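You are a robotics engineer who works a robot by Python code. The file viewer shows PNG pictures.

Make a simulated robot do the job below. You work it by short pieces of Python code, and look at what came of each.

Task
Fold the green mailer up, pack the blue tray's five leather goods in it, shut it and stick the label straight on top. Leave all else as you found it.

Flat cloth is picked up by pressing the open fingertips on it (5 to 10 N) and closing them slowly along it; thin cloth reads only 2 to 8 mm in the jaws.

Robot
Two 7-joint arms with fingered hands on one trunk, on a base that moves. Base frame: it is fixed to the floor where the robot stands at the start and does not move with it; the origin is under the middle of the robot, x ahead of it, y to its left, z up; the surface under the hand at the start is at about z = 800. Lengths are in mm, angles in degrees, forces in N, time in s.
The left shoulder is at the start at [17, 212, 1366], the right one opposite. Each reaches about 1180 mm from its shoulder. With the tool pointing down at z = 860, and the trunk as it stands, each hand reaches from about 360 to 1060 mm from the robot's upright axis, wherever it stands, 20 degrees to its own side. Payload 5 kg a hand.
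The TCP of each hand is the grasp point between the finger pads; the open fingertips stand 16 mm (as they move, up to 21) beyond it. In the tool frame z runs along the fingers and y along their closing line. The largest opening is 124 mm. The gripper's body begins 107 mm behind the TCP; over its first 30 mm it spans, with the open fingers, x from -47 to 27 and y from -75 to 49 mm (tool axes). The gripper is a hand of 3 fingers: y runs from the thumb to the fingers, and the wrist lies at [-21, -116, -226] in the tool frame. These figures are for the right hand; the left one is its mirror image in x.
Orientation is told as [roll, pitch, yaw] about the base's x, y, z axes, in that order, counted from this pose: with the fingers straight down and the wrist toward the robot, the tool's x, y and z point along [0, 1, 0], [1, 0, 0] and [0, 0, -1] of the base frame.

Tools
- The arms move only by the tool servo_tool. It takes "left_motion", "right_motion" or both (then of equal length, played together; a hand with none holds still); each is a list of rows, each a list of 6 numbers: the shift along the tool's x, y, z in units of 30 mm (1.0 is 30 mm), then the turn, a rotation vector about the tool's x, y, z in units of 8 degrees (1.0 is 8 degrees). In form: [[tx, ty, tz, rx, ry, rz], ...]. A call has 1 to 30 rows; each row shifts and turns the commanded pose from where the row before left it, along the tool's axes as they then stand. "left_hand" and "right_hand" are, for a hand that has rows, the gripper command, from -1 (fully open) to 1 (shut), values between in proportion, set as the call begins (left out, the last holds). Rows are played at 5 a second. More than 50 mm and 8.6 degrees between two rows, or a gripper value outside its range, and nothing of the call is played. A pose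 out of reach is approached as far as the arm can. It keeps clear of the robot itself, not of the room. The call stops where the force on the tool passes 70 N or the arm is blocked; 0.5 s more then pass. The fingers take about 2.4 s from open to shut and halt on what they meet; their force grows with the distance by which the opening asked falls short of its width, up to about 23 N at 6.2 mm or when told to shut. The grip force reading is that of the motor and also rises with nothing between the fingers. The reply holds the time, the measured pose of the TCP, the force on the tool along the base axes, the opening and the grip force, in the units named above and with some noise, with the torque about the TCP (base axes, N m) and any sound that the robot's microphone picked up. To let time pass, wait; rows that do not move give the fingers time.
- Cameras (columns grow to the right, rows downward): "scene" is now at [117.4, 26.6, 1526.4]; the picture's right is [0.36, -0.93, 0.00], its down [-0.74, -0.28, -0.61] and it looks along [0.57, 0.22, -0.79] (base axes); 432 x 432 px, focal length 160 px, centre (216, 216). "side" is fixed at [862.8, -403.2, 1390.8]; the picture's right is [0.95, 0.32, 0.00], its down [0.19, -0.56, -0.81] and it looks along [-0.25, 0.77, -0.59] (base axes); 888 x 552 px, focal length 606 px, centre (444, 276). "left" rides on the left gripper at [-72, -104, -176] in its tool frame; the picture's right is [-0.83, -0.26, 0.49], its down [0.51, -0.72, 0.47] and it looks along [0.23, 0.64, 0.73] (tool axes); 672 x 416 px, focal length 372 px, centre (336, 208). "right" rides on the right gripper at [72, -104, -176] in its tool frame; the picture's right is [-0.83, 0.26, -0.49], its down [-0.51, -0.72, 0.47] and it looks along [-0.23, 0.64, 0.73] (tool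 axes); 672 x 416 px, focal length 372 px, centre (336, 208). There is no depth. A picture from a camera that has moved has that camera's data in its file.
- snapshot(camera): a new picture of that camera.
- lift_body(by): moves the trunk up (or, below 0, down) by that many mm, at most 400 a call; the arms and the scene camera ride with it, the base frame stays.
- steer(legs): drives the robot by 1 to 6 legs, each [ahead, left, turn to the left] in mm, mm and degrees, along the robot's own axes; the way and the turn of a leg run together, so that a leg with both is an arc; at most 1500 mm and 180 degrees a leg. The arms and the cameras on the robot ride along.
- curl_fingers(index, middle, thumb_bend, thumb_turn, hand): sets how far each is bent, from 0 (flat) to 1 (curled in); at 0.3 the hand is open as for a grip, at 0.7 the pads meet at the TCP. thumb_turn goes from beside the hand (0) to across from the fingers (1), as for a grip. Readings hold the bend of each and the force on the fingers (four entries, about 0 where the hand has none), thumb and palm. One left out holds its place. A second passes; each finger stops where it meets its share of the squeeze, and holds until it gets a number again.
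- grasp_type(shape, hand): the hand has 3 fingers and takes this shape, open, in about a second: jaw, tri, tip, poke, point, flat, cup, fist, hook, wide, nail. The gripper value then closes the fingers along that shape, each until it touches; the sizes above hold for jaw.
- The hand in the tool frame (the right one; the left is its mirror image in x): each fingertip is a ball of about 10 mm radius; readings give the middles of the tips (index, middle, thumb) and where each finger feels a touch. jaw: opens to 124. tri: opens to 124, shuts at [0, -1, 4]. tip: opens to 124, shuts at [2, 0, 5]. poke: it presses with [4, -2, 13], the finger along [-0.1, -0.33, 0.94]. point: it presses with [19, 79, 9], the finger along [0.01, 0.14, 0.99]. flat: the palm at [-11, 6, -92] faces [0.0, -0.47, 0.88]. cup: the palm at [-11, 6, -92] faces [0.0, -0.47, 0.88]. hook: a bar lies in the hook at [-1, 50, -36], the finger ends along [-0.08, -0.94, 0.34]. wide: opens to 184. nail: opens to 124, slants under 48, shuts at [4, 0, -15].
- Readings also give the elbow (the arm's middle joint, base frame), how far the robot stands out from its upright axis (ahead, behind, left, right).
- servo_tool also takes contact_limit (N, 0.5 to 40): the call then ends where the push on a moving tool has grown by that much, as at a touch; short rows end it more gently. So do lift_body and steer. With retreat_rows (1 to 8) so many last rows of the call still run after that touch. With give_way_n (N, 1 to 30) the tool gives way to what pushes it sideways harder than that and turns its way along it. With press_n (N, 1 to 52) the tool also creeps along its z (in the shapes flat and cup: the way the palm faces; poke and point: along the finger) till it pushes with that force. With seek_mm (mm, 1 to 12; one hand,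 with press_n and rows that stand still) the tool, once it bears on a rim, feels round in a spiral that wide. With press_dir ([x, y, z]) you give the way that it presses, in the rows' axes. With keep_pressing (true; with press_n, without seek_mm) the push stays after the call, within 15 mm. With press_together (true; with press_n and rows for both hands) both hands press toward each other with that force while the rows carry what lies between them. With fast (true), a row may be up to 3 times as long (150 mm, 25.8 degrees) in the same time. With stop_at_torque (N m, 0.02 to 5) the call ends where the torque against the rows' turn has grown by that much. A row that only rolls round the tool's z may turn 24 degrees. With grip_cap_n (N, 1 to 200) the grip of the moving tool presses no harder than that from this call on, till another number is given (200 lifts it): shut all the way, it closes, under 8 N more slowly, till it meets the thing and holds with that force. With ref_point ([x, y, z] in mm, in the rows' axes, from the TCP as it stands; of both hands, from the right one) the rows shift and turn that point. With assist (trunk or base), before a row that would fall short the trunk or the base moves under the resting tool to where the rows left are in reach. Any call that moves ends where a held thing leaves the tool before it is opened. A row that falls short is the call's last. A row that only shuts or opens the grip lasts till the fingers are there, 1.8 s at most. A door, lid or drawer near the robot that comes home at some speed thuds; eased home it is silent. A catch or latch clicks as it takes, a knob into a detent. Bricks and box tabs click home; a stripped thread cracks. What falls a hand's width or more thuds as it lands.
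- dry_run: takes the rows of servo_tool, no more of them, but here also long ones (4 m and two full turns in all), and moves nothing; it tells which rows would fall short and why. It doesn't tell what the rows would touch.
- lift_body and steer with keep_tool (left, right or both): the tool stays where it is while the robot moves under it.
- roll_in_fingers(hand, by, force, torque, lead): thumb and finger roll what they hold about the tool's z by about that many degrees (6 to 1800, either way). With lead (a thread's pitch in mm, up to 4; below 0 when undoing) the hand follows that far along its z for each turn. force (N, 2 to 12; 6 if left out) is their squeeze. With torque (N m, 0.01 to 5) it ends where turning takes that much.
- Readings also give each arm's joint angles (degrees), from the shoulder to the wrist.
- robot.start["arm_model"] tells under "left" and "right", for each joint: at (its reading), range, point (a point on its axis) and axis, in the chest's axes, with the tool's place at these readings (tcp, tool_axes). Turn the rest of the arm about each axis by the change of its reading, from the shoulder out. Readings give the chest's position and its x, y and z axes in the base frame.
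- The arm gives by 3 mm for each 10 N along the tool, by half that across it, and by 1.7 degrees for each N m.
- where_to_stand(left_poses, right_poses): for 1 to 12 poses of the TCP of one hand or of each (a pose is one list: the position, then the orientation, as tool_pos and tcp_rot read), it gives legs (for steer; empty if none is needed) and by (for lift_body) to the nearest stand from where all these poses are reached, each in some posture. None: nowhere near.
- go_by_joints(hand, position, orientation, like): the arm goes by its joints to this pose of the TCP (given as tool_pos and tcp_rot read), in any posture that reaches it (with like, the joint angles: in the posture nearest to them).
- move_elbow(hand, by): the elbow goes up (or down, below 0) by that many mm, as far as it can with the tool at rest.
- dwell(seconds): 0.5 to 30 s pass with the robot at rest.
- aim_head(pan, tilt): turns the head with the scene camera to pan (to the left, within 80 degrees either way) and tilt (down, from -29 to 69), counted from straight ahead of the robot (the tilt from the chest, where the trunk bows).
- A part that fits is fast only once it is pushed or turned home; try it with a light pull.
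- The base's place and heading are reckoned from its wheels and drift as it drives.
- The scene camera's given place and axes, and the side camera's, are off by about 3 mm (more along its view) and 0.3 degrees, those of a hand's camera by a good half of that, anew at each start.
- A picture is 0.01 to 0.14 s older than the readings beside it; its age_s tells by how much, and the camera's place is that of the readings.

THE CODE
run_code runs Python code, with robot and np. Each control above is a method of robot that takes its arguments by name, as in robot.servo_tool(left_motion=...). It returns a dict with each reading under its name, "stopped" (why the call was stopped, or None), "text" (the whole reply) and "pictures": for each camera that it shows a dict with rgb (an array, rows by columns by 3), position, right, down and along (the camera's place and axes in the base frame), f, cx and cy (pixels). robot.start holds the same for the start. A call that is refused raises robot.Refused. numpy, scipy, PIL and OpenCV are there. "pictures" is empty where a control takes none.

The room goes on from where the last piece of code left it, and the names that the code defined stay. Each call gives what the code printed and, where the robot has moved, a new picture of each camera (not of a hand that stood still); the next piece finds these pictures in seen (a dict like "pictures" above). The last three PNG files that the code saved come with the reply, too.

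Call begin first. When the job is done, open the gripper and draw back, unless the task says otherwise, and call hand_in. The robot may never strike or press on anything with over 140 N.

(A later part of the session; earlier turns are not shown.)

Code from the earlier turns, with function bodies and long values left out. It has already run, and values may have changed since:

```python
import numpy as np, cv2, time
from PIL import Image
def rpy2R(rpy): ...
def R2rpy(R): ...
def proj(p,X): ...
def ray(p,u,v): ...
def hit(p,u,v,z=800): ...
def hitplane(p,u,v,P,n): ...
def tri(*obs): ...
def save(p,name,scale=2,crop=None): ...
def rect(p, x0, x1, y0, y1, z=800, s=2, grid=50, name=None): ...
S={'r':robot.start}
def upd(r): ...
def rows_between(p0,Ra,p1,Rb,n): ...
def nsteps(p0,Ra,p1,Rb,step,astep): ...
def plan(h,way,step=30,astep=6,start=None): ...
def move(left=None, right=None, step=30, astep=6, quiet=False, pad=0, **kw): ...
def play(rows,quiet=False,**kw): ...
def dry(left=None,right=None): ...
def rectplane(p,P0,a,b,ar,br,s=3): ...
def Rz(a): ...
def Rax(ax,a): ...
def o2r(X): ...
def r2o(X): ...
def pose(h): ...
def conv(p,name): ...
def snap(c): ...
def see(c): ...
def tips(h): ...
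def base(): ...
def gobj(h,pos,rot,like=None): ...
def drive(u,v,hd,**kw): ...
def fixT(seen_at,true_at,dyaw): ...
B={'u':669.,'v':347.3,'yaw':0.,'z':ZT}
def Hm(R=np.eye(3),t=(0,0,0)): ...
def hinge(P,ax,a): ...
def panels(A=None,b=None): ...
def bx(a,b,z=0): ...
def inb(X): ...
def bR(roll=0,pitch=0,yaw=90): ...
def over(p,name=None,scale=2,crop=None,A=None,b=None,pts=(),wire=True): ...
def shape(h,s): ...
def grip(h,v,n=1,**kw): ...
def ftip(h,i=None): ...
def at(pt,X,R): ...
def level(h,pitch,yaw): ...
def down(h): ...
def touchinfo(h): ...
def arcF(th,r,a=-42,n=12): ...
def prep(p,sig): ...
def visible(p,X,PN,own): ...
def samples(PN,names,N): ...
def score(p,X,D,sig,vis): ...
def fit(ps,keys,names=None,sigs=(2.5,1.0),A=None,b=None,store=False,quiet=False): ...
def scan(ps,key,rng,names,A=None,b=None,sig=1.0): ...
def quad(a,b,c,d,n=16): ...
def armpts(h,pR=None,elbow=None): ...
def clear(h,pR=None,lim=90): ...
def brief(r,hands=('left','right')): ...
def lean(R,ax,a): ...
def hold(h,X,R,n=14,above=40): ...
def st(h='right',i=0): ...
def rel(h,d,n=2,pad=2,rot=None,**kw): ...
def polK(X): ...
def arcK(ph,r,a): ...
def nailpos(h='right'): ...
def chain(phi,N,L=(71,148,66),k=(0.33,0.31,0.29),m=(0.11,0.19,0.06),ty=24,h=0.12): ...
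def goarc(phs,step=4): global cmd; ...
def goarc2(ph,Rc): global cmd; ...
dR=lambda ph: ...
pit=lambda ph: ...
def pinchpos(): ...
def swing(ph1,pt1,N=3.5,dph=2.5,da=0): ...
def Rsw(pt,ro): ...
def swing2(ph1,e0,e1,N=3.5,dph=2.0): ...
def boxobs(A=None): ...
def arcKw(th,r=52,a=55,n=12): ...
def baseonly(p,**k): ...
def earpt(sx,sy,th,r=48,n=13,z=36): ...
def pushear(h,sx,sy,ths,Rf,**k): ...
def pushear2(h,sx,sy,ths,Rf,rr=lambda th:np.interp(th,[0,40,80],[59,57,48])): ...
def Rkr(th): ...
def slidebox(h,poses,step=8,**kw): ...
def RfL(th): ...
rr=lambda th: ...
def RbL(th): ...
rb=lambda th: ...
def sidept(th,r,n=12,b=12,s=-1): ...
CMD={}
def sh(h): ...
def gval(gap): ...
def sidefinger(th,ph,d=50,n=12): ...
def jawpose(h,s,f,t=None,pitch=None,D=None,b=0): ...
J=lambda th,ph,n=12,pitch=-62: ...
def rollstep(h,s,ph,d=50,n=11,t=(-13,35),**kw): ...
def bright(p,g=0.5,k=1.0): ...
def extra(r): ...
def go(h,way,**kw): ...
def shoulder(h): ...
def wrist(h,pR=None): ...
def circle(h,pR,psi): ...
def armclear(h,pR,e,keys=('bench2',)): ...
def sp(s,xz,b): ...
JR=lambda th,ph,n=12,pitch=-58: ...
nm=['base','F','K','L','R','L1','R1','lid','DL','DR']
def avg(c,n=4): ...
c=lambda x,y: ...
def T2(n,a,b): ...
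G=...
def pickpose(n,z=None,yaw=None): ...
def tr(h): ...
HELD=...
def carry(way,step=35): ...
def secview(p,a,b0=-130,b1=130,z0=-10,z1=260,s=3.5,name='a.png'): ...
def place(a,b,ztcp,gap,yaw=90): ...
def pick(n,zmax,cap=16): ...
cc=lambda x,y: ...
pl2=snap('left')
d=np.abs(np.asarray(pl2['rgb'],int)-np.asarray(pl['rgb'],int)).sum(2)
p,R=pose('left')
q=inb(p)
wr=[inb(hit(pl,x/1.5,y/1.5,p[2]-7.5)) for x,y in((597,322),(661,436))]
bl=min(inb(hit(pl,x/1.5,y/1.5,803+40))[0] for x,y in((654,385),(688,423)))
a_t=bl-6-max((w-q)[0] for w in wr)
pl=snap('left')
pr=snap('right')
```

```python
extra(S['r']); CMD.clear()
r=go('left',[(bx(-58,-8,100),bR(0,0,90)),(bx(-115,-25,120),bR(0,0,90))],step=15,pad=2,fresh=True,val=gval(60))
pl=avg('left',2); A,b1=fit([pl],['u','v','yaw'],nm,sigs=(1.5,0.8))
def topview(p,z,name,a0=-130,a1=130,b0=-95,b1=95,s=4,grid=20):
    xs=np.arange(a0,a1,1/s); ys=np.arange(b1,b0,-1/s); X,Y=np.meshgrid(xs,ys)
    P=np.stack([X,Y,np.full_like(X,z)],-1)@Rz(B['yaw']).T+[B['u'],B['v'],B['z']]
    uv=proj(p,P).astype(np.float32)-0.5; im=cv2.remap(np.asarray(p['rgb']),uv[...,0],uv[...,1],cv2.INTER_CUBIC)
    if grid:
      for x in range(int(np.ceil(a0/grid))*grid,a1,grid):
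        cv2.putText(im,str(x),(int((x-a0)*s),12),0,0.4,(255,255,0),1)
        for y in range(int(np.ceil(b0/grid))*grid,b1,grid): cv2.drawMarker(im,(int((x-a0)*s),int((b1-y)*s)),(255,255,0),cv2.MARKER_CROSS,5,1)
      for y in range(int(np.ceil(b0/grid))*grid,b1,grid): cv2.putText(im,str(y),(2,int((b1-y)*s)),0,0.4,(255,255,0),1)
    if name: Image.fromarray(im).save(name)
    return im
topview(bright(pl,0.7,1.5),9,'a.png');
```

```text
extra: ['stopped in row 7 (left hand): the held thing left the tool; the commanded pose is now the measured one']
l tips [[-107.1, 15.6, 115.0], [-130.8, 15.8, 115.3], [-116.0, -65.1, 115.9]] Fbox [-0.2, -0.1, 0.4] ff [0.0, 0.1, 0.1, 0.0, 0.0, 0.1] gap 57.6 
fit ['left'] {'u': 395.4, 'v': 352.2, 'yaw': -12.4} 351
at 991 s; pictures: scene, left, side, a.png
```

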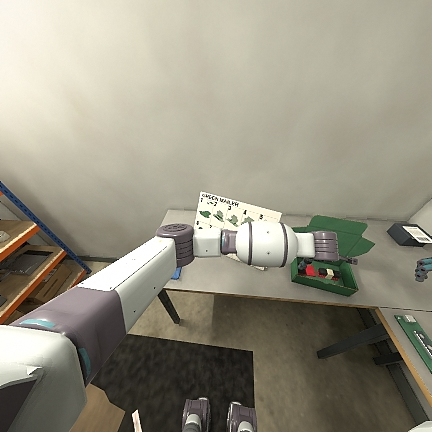

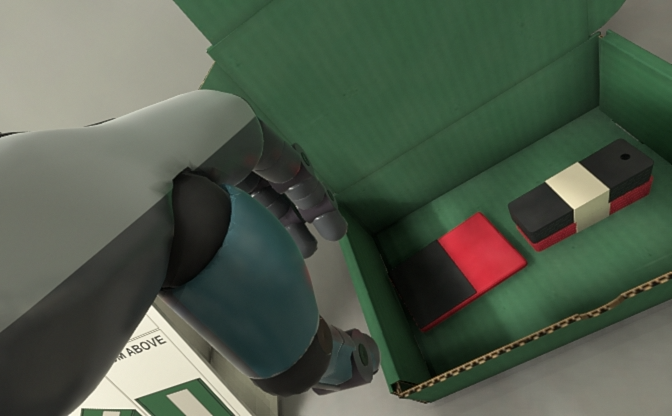

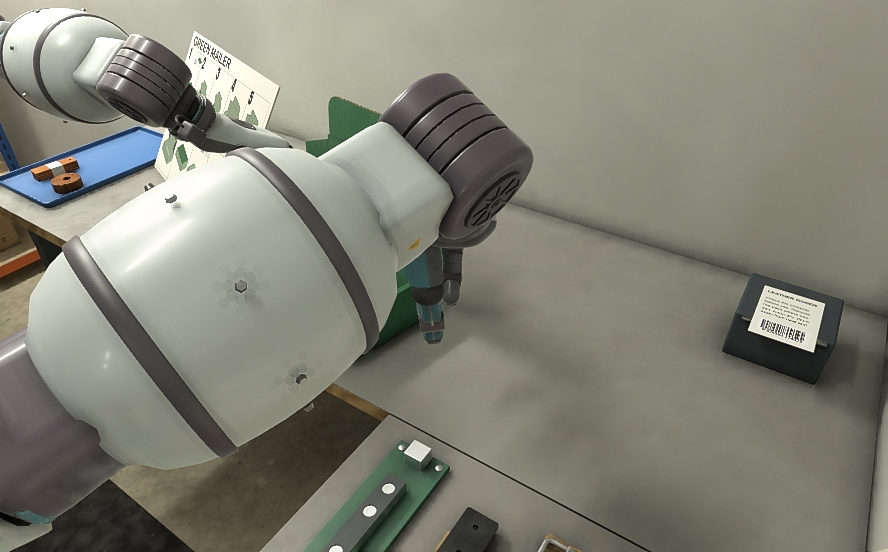

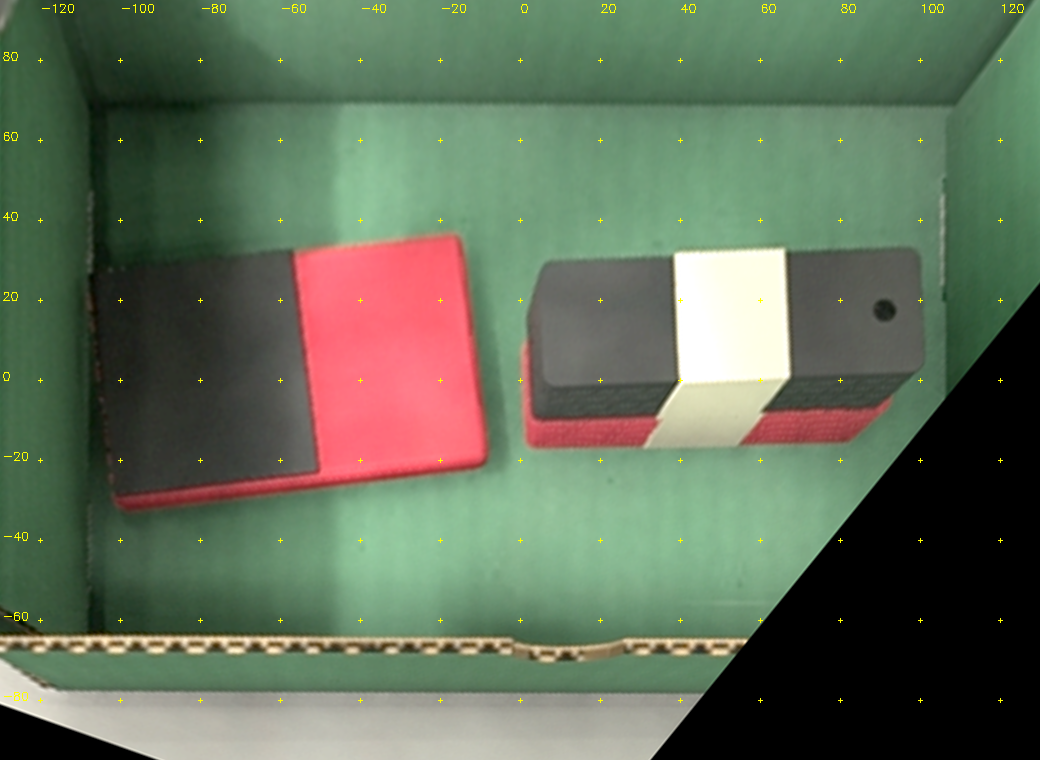

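```python
B.update(u=395.7,v=352.3,yaw=-12.2); boxobs()
Rw=bR(0,0,95)
r=go('left',[(bx(-54,0,105),Rw),(bx(-54,2.5,32),Rw)],step=12,pad=2,fresh=True,val=gval(62),contact_limit=3)
if not r['stopped']:
    r=go('left',(bx(-54,2.5,13),Rw),step=2.5,pad=1,fresh=True,contact_limit=2); print(inb(pose('left')[0]))
    if inb(pose('left')[0])[2]<20:
        r=play({'left':[[0]*6]*7},press_n=2,left_hand=1,grip_cap_n=9,quiet=True); sh('left')
        q=inb(pose('left')[0]); CMD.clear()
        r=go('left',(bx(q[0]+7,q[1]-1,q[2]+1),bR(0,0,91)),step=2,pad=2,fresh=True,contact_limit=5)
        r=grip('left',gval(62),4,quiet=True); p,R=pose('left')
        r=go('left',[(p+[0,0,30],R),(bx(-55,-10,105),bR(0,0,90)),(bx(-115,-25,120),bR(0,0,90))],step=15,pad=1,fresh=True)
pl=avg('left',2); A,b1=fit([pl],['u','v','yaw'],nm,sigs=(1.5,0.8)); topview(bright(pl,0.7,1.5),9,'a.png');
```

```text
l tips [[-47.7, 43.2, 25.6], [-71.3, 41.1, 26.1], [-48.8, -37.9, 27.0]] Fbox [-0.3, -0.3, -0.3] ff [0.0, 0.1, 0.0, 0.0, 0.0, 0.1] gap 61.2 
l tips [[-49.9, 43.3, 11.9], [-73.5, 41.3, 12.5], [-51.3, -39.5, 11.8]] Fbox [0.1, 1.2, -0.3] ff [0.0, 0.0, 0.0, 0.0, 0.2, 0.0] gap 61.3 stopped in row 9 (left hand): the force on the tool changed by as much as was asked; the commanded pose now lies on the row's line, as far along as the tool got
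[-55.00579018   2.7426833   16.9       ]
l tips [[-51.0, 38.0, 12.4], [-73.1, 36.2, 12.0], [-53.2, -34.4, 13.3]] Fbox [-0.1, -0.3, 2.2] ff [4.5, 2.9, 0.0, 0.1, 7.0, 0.0] gap 52.2 
l tips [[-41.9, 37.9, 11.9], [-64.1, 37.5, 11.3], [-48.6, -34.1, 13.6]] Fbox [0.3, -0.3, -0.3] ff [3.9, 2.6, 0.0, 0.1, 6.7, 0.1] gap 51.9 
l tips [[-106.8, 13.9, 114.7], [-129.8, 14.8, 114.8], [-114.4, -68.4, 116.9]] Fbox [-0.0, -0.4, -1.3] ff [0.0, 0.0, 0.0, 0.1, 0.0, 0.0] gap 61.2 
fit ['left'] {'u': 394.0, 'v': 355.6, 'yaw': -12.7} 318
at 1007 s; pictures: scene, left, side, a.png
```

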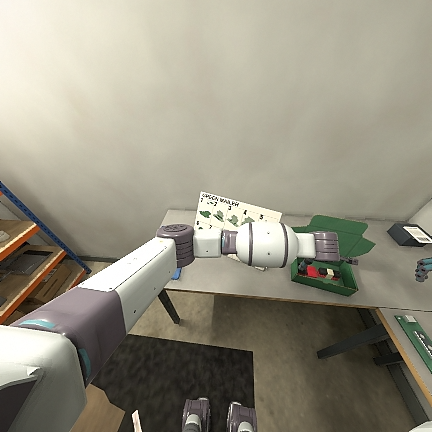

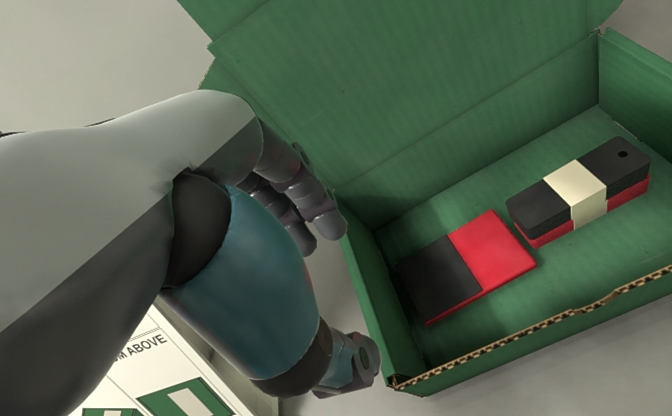

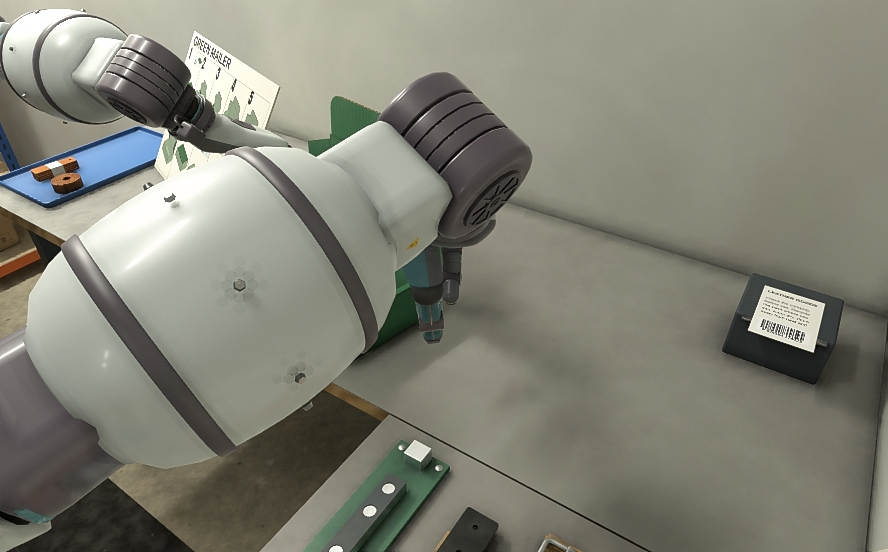

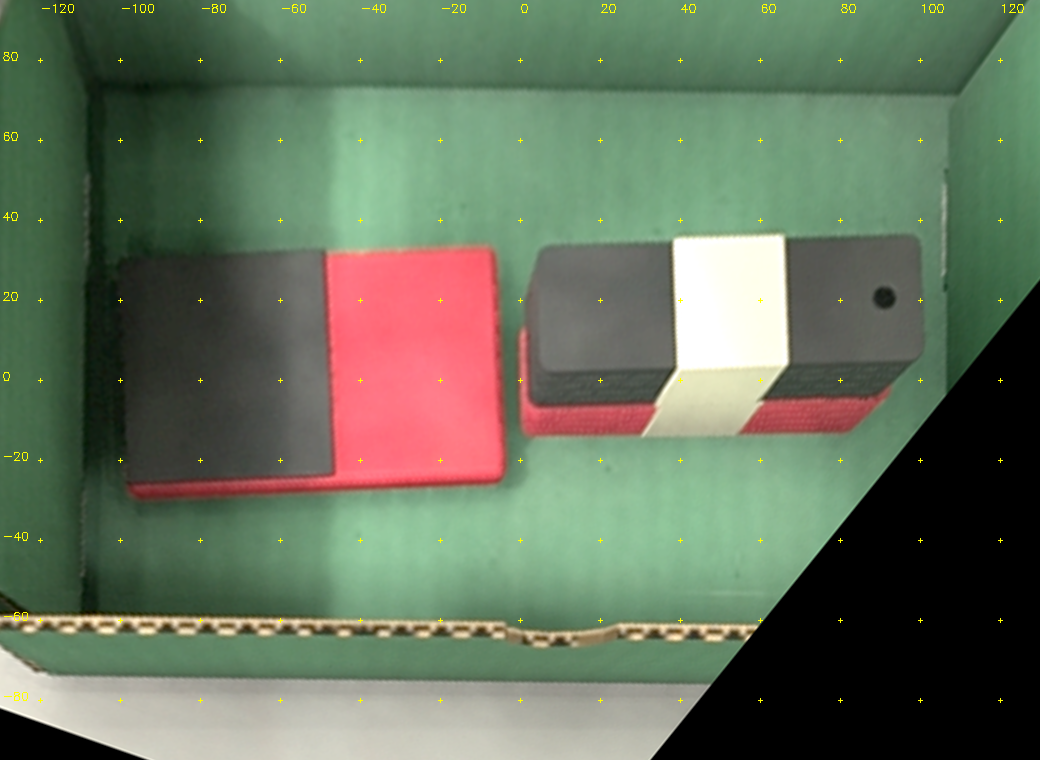

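```python
B.update(b1); boxobs()
ok=carry([((180,275,930),(0,0,78)),((-50,280,930),(0,0,85))])
r=go('left',[pickpose('roll',z=915),pickpose('roll',z=855)],step=30,pad=3,val=gval(72),show=False); tr('left')
pl=snap('left'); rect(pl,-440,-250,280,430,z=823,s=5,grid=20,name='b.png')
```

```text
[180. 275. 929.] [-302.  218. 1122.] [] 
[-51. 281. 932.] [-529.  142. 1153.] [] 
 tips [[-305.8, 387.0, 855.3], [-328.5, 386.9, 855.3], [-314.0, 295.6, 858.2]] gap 69.3 ff [0.1, 0.1, 0.1, 0.0, 0.0, 0.0] F [-0.   0.1 -0.4]  []
at 1015 s; pictures: scene, left, side, b.png
```

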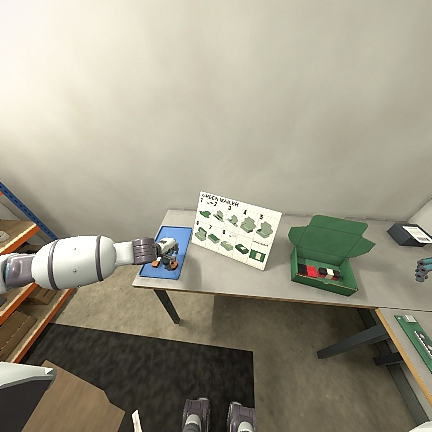

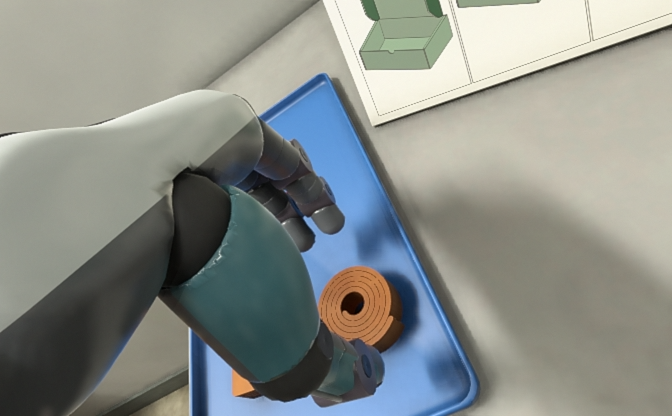

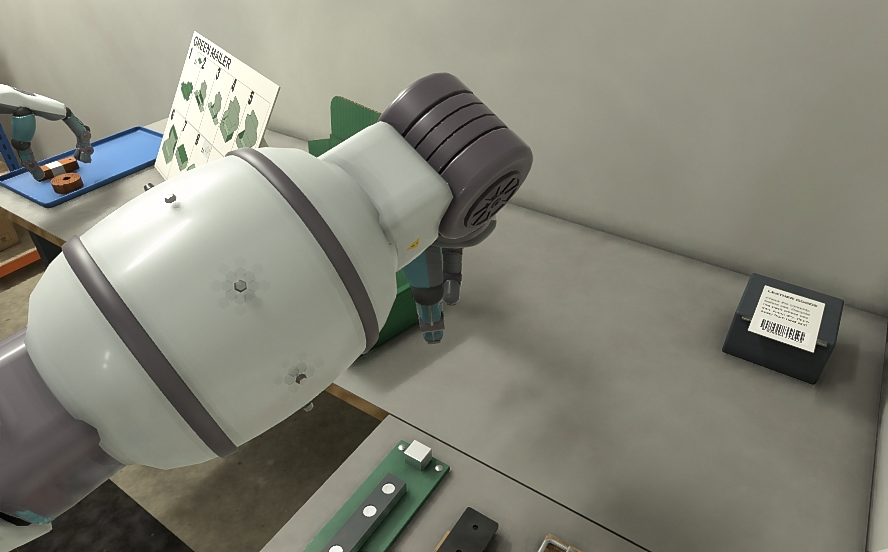

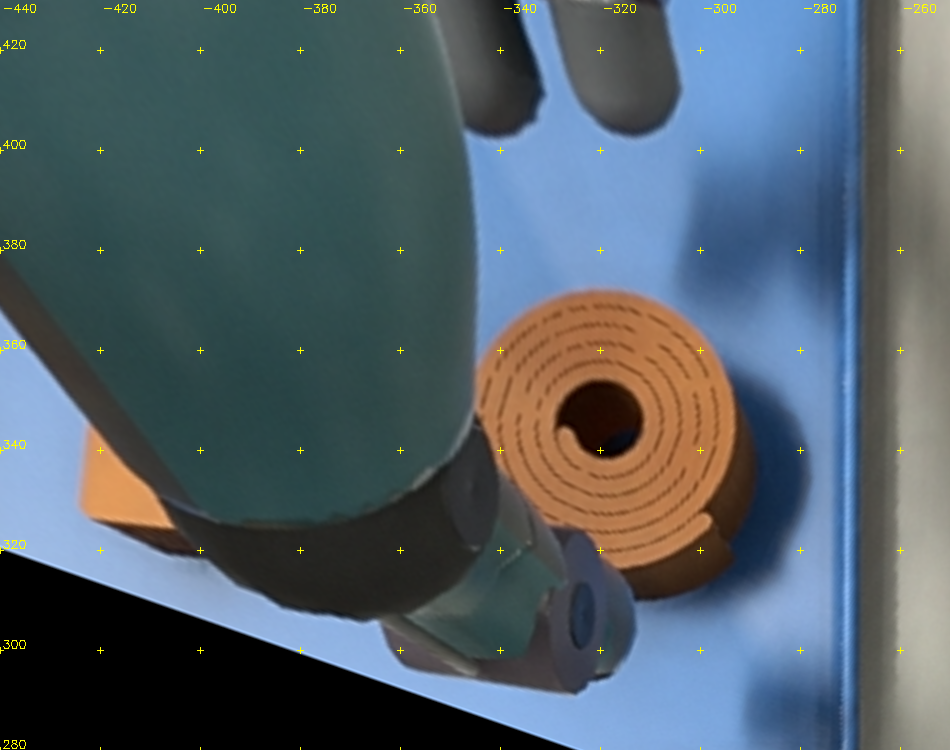

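```python
G['roll'].update(c=(-319.7,344),z=817.5)
ok=pick('roll',821.5)
if ok: ok=carry([((-200,300,925),(0,0,84)),((-50,280,925),(0,0,80)),((180,275,925),(0,0,78)),(bx(-47,-14,120),bR(0,0,90))],step=30)
tr('left'); pl=snap('left'); A,b1=fit([pl],['u','v','yaw'],nm,sigs=(1.5,0.8)); print(HELD); over(pl,'a.png',1.5)
```

```text
tips [[-309.9, 390.7, 816.7], [-332.6, 390.6, 816.7], [-318.1, 299.3, 818.6]] gap 69.3 ff [0.0, 0.1, 0.0, 0.0, 0.0, 0.1] F [0.  0.4 0.4]  []
 tips [[-308.6, 377.7, 815.6], [-333.7, 377.6, 815.9], [-317.4, 310.3, 817.1]] gap 45.5 ff [8.8, 4.8, 0.0, 0.0, 14.9, 0.0] F [ 0.1  0.  -0.1]  []
  tips [[-308.6, 377.7, 815.6], [-333.7, 377.6, 815.9], [-317.4, 310.3, 817.1]] touch [([-312.4, 370.9, 816.0], [3.8, -6.8, -0.4]), ([-330.9, 370.1, 816.5], [-2.8, -7.5, -0.6]), ([-317.9, 317.8, 817.0], [0.5, 7.5, 0.1])]
 tips [[-311.6, 363.3, 917.6], [-336.7, 363.2, 917.9], [-320.4, 295.9, 919.1]] gap 45.4 ff [8.8, 4.9, 0.1, 0.1, 14.9, 0.0] F [ 0.6 -0.9 -0.5]  []
[-202.  296.  925.] [-649.   44. 1219.] [] 
[-48. 280. 926.] [-531.  141. 1157.] [] 
[179. 278. 922.] [-304.  212. 1115.] [] 
[345. 350. 928.] [-142.  217. 1141.] ['knuck-box:47'] 
 tips [[360.0, 379.3, 923.1], [336.2, 385.0, 922.7], [337.4, 315.3, 925.0]] gap 46.4 ff [9.6, 8.5, 0.0, 0.0, 15.4, 0.0] F [ 0.6 -0.1  0.2]  ['knuck-box:47']
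fit ['left'] {'u': 397.9, 'v': 354.4, 'yaw': -12.8} 281
{'dz': np.float64(17.699999999999932)}
at 1030 s; pictures: scene, left, side, a.png
```

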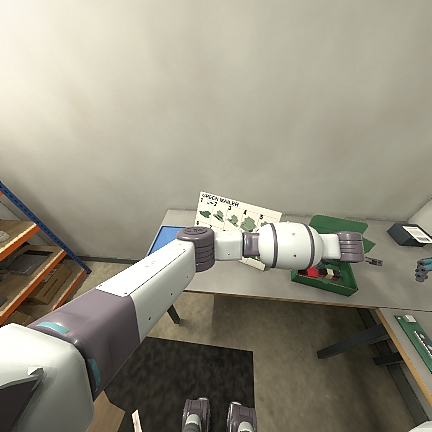

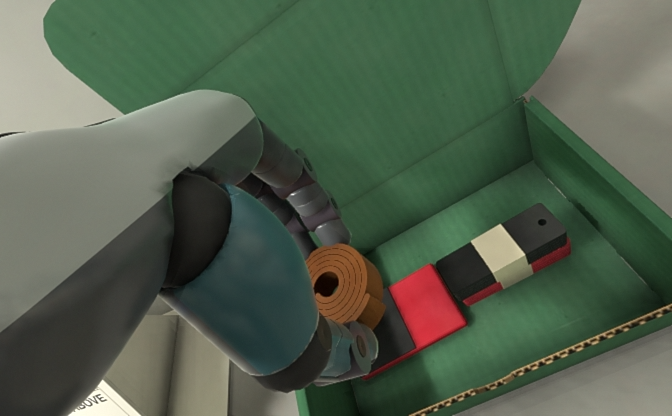

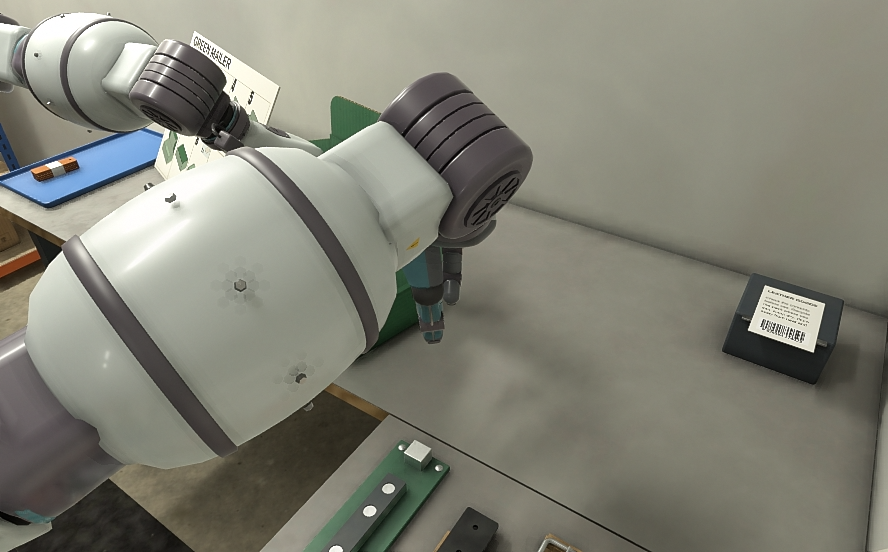

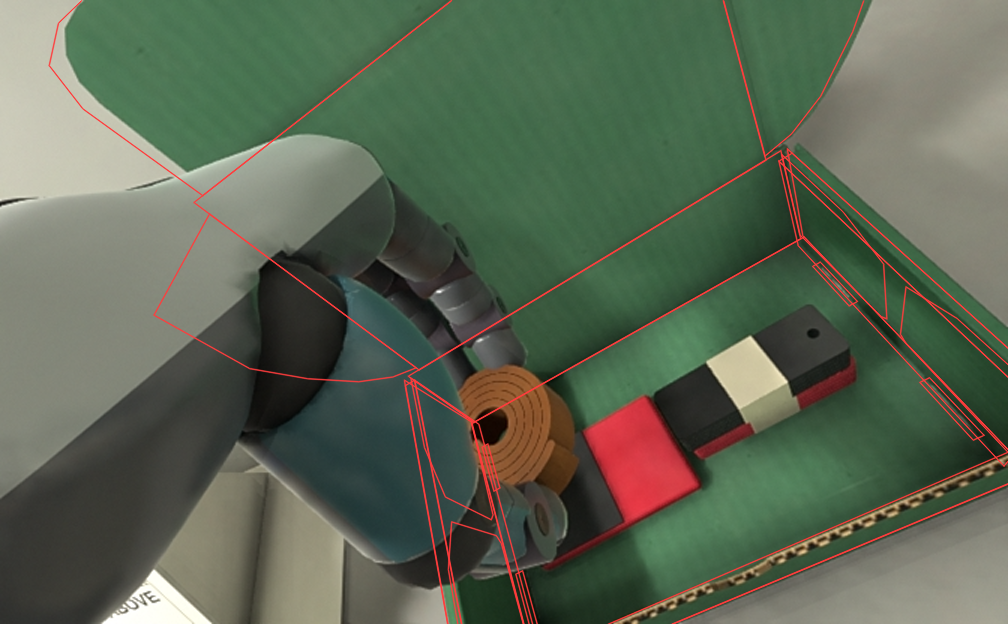

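```python
B.update(u=396.2,v=355,yaw=-12.7); boxobs()
ok=place(-48,-3,HELD['dz']+10,60,yaw=90)
pl=snap('left'); pr=snap('right'); over(pr,'a.png',3,crop=(80,0,420,230)); PLR=pl
if ok:
    G['tan']['yaw']=-5.3
    ok=carry([((180,275,930),(0,0,78)),((-50,280,930),(0,0,70)),((-300,330,930),(0,0,30))])
    r=go('left',[pickpose('tan',z=915),pickpose('tan',z=852)],step=30,pad=3,val=gval(40),show=False); tr('left')
    pl=snap('left'); rect(pl,-470,-330,290,440,z=824,s=5,grid=20,name='b.png')
```

```text
l tips [[-41.2, 29.9, 35.0], [-65.6, 30.3, 34.5], [-49.2, -37.4, 37.4]] Fbox [0.1, -0.4, -0.9] ff [9.6, 8.6, 0.1, 0.1, 15.5, 0.0] gap 46.4 
l tips [[-39.1, 30.0, 26.9], [-63.5, 30.4, 26.4], [-47.2, -37.3, 29.2]] Fbox [-0.5, -0.2, 0.9] ff [9.3, 8.5, 0.0, 0.0, 15.4, 0.1] gap 46.4 stopped in row 6 (left hand): the force on the tool changed by as much as was asked; the commanded pose now lies on the row's line, as far along as the tool got
tcp [-47.6  -1.4  31.6]
l tips [[-38.6, 37.3, 27.8], [-63.8, 37.2, 28.3], [-47.9, -43.1, 28.9]] Fbox [0.0, 0.0, 0.3] ff [0.0, 0.0, 0.0, 0.1, 0.0, 0.0] gap 60.0 
l tips [[-40.1, 27.1, 113.1], [-65.3, 27.0, 113.6], [-49.4, -53.3, 114.2]] Fbox [0.5, -0.2, 0.2] ff [0.1, 0.1, 0.0, 0.0, 0.0, 0.0] gap 60.0 
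[181. 272. 930.] [-304.  213. 1110.] [] 
[-50. 282. 932.] [-551.  134. 1175.] [] 
[-299.  328.  929.] [-696.  -13. 1306.] [] 
 tips [[-375.3, 352.1, 853.3], [-373.1, 376.3, 854.1], [-434.3, 366.4, 855.4]] gap 40.1 ff [0.0, 0.0, 0.0, 0.0, 0.0, 0.0] F [-0.1  0.1 -0.2]  []
at 1051 s; pictures: scene, left, side, a.png, b.png
```

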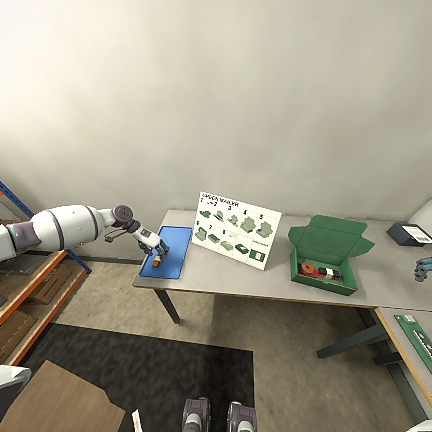

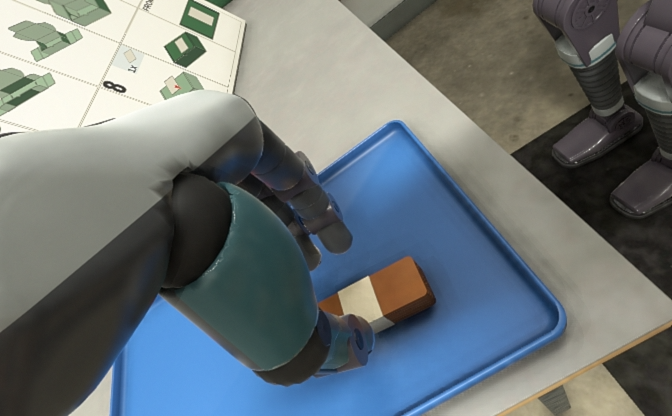

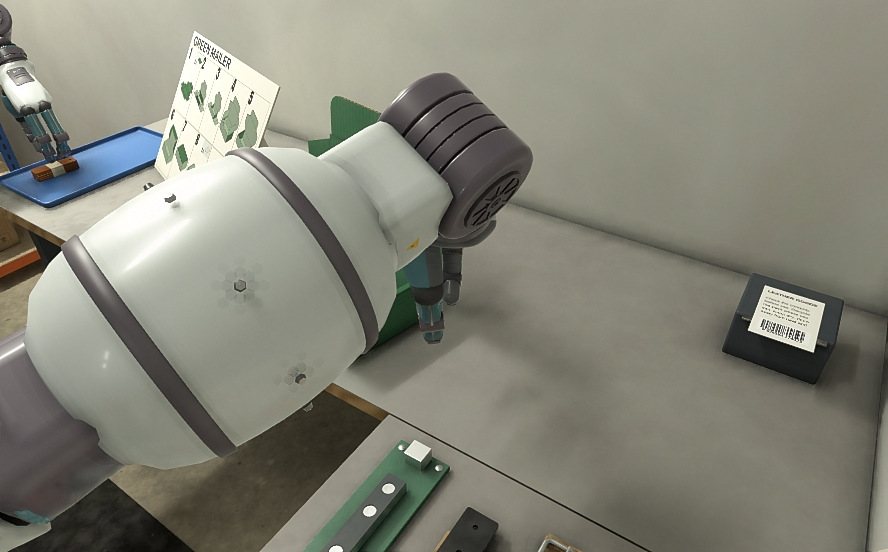

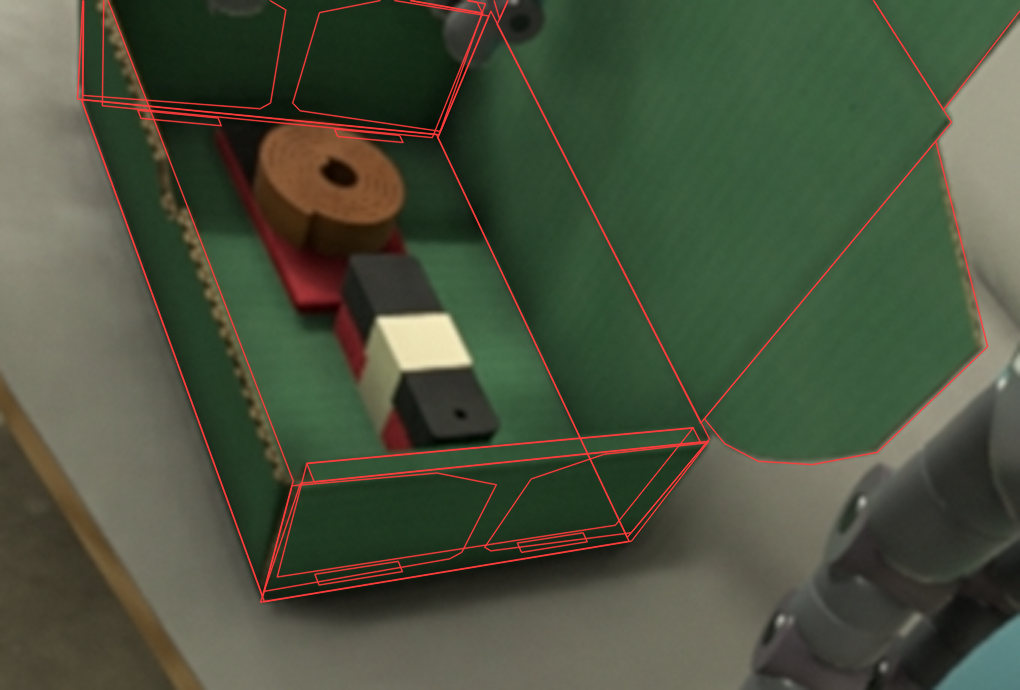

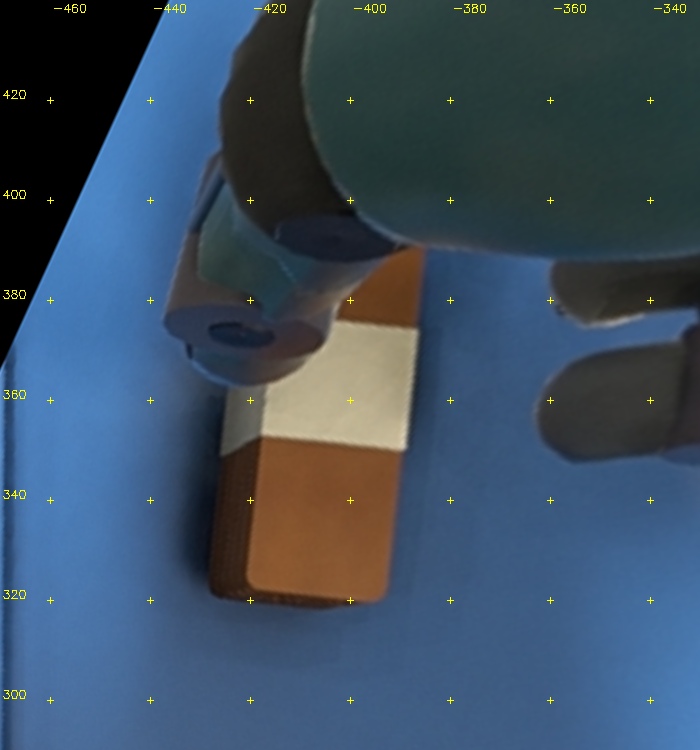

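```python
G['tan'].update(c=(-402.3,363.5),z=817.5)
ok=pick('tan',821.5)
if ok: ok=carry([((-280,320,930),(0,0,50)),((-50,280,930),(0,0,78)),((180,275,930),(0,0,78)),(bx(-47,-14,120),bR(0,0,90))],step=30)
tr('left'); pl=snap('left'); A,b1=fit([pl],['u','v','yaw'],nm,sigs=(1.5,0.8)); print(HELD); save(pl,'a.png',2.6,crop=(250,100,600,416)); topview(bright(PLR,0.7,1.5),32,'b.png');
```

```text
tips [[-374.0, 348.5, 819.0], [-371.8, 372.9, 819.6], [-432.9, 362.7, 821.2]] gap 40.1 ff [0.0, 0.1, 0.1, 0.0, 0.1, 0.0] F [-0.3  0.1  0.3]  []
 tips [[-383.9, 349.6, 819.6], [-381.3, 373.0, 819.4], [-426.0, 361.9, 820.8]] gap 23.1 ff [10.2, 4.1, 0.1, 0.1, 14.4, 0.1] F [ 0.2 -0.1  0.1]  []
  tips [[-383.9, 349.6, 819.6], [-381.3, 373.0, 819.4], [-426.0, 361.9, 820.8]] touch [([-390.9, 350.1, 819.6], [-0.1, -7.1, 0.0]), ([-388.5, 374.0, 819.5], [0.4, -7.3, -0.1]), ([-419.1, 360.1, 821.3], [-1.2, 7.0, -0.5])]
 tips [[-386.5, 335.8, 918.9], [-384.0, 359.2, 918.8], [-428.7, 348.0, 920.1]] gap 23.1 ff [10.2, 4.2, 0.0, 0.0, 14.2, 0.1] F [-0.6  0.1 -0.6]  []
[-280.  320.  930.] [-698.  -16. 1299.] [] 
[-50. 280. 928.] [-537.  146. 1170.] [] 
[180. 276. 931.] [-301.  222. 1130.] [] 
[347. 352. 921.] [-141.  217. 1148.] ['knuck-box:43'] 
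 tips [[360.0, 368.8, 915.9], [335.1, 375.0, 916.4], [341.2, 328.7, 917.7]] gap 22.8 ff [10.7, 4.8, 0.1, 0.1, 15.3, 0.1] F [ 0.3 -0.4 -0.9]  ['knuck-box:43']
fit ['left'] {'u': 397.2, 'v': 354.8, 'yaw': -12.7} 271
{'dz': np.float64(20.899999999999864)}
at 1068 s; pictures: scene, left, side, a.png, b.png
```

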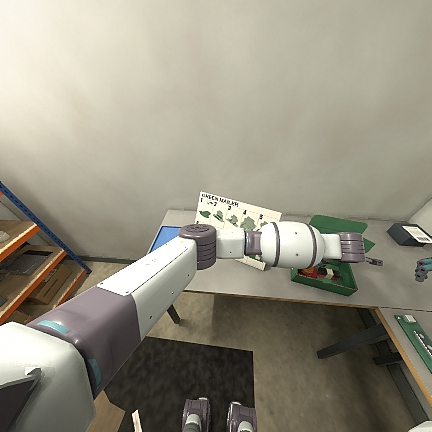

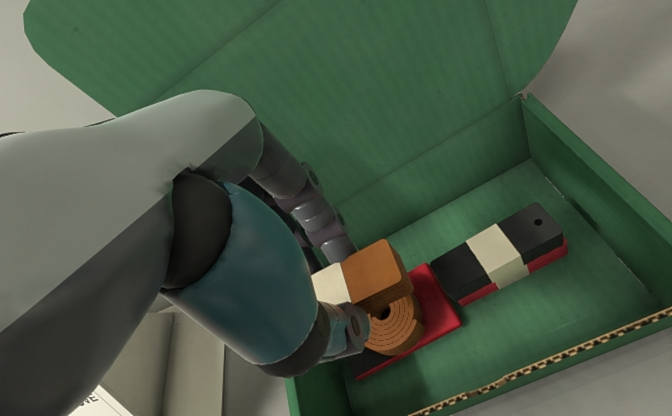

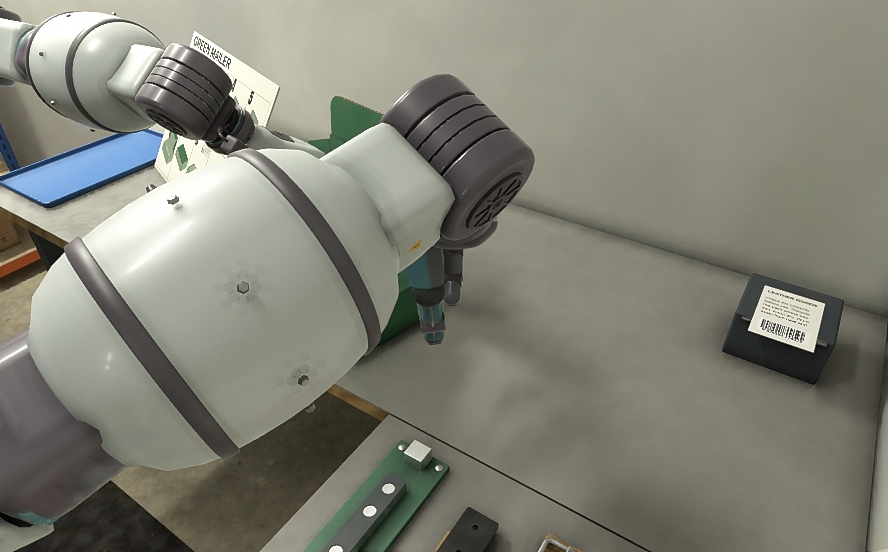

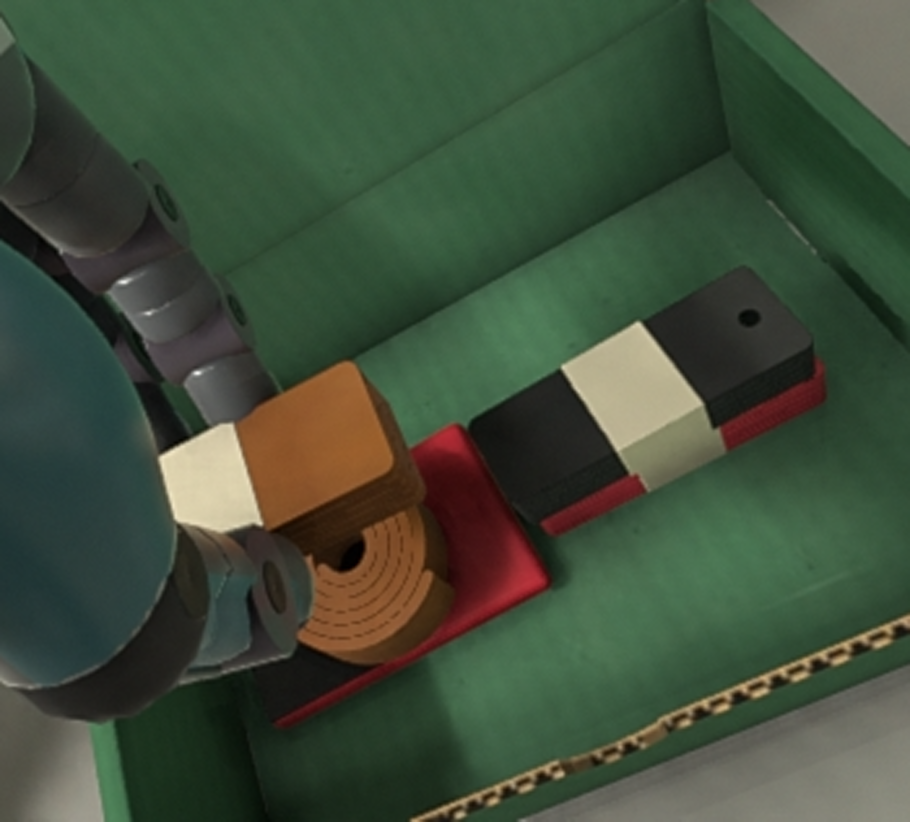

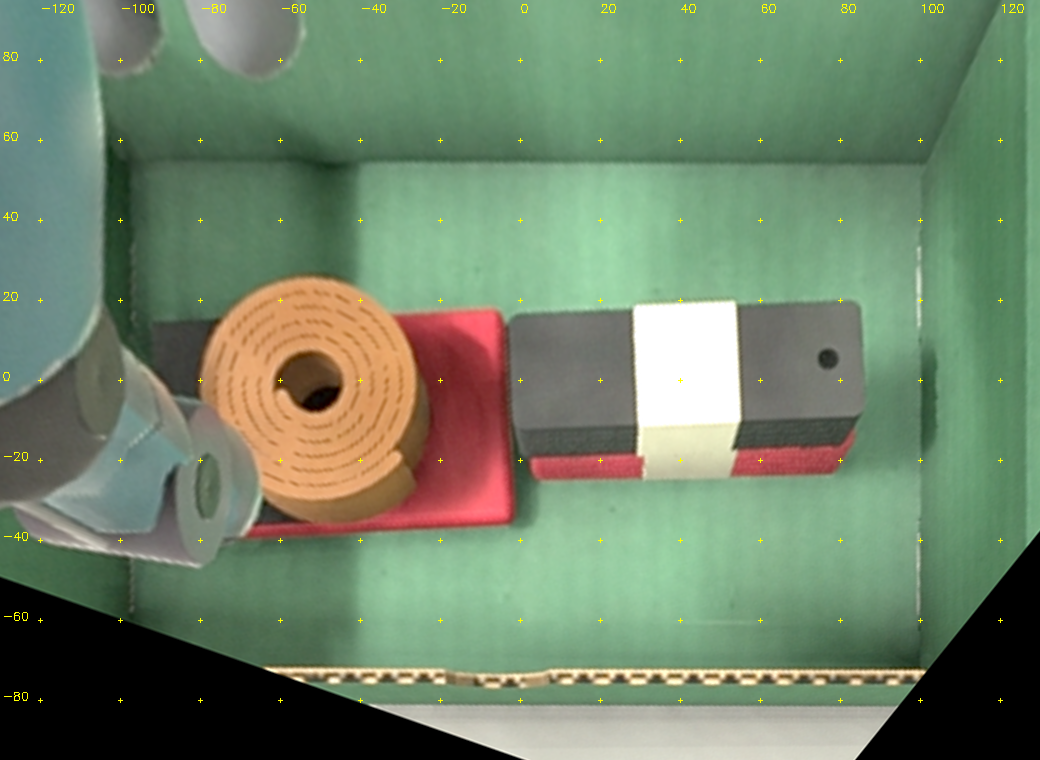

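```python
B.update(u=396.7,v=355,yaw=-12.7); boxobs(); p,R=pose('left'); q=inb(p)
e=[inb(hit(pl,*cc(x,y),p[2]-0.5))-q for x,y in((352,362),(393,462))]; print(np.round(e,1))
ble=[inb(hit(pl,*cc(x,y),803+39)) for x,y in((470,424),(515,503))]; print(np.round(ble,1))
a_t=min(x[0] for x in ble)-4.5-max(x[0] for x in e); print(a_t)
ok=place(a_t,-1,HELD['dz']+32,37,yaw=90)
r=go('left',(bx(-115,-30,135),bR(0,0,90)),step=20,pad=2)
pl=avg('left',2); pr=snap('right'); over(pr,'a.png',3,crop=(80,0,420,230)); topview(bright(pl,0.7,1.5),52,'b.png');
```

```text
[[ 39.2  12.8  -0.5]
 [ 38.8 -12.8  -0.5]]
[[ -0.8  12.6  39. ]
 [  0.4 -13.8  39. ]]
-44.5439478680797
l tips [[-34.1, 17.3, 61.6], [-59.8, 18.3, 61.9], [-44.5, -25.9, 63.0]] Fbox [0.1, -0.2, -1.3] ff [10.7, 4.7, 0.1, 0.0, 15.5, 0.1] gap 22.8 
l tips [[-34.7, 18.1, 45.9], [-59.4, 19.9, 46.3], [-44.6, -25.1, 47.5]] Fbox [0.2, -0.5, -0.1] ff [11.0, 4.8, 0.0, 0.1, 15.7, 0.0] gap 21.9 stopped in row 9 (left hand): the force on the tool changed by as much as was asked; the commanded pose now lies on the row's line, as far along as the tool got
tcp [-44.1  -0.9  51.2]
l tips [[-35.4, 27.7, 46.4], [-59.5, 28.5, 46.3], [-44.2, -31.3, 47.0]] Fbox [-0.1, -0.2, 0.5] ff [0.1, 0.0, 0.0, 0.0, 0.0, 0.1] gap 36.2 
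l tips [[-36.4, 15.0, 112.6], [-60.4, 17.0, 112.5], [-45.1, -42.8, 113.0]] Fbox [0.0, -0.9, -0.6] ff [0.1, 0.0, 0.0, 0.1, 0.0, 0.0] gap 36.2 
l tips [[-107.0, -4.5, 131.8], [-131.0, -2.5, 131.7], [-115.7, -62.3, 132.2]] Fbox [-0.3, -0.2, 0.2] ff [0.1, 0.0, 0.1, 0.1, 0.1, 0.0] gap 36.1
at 1081 s; pictures: scene, left, side, a.png, b.png
```

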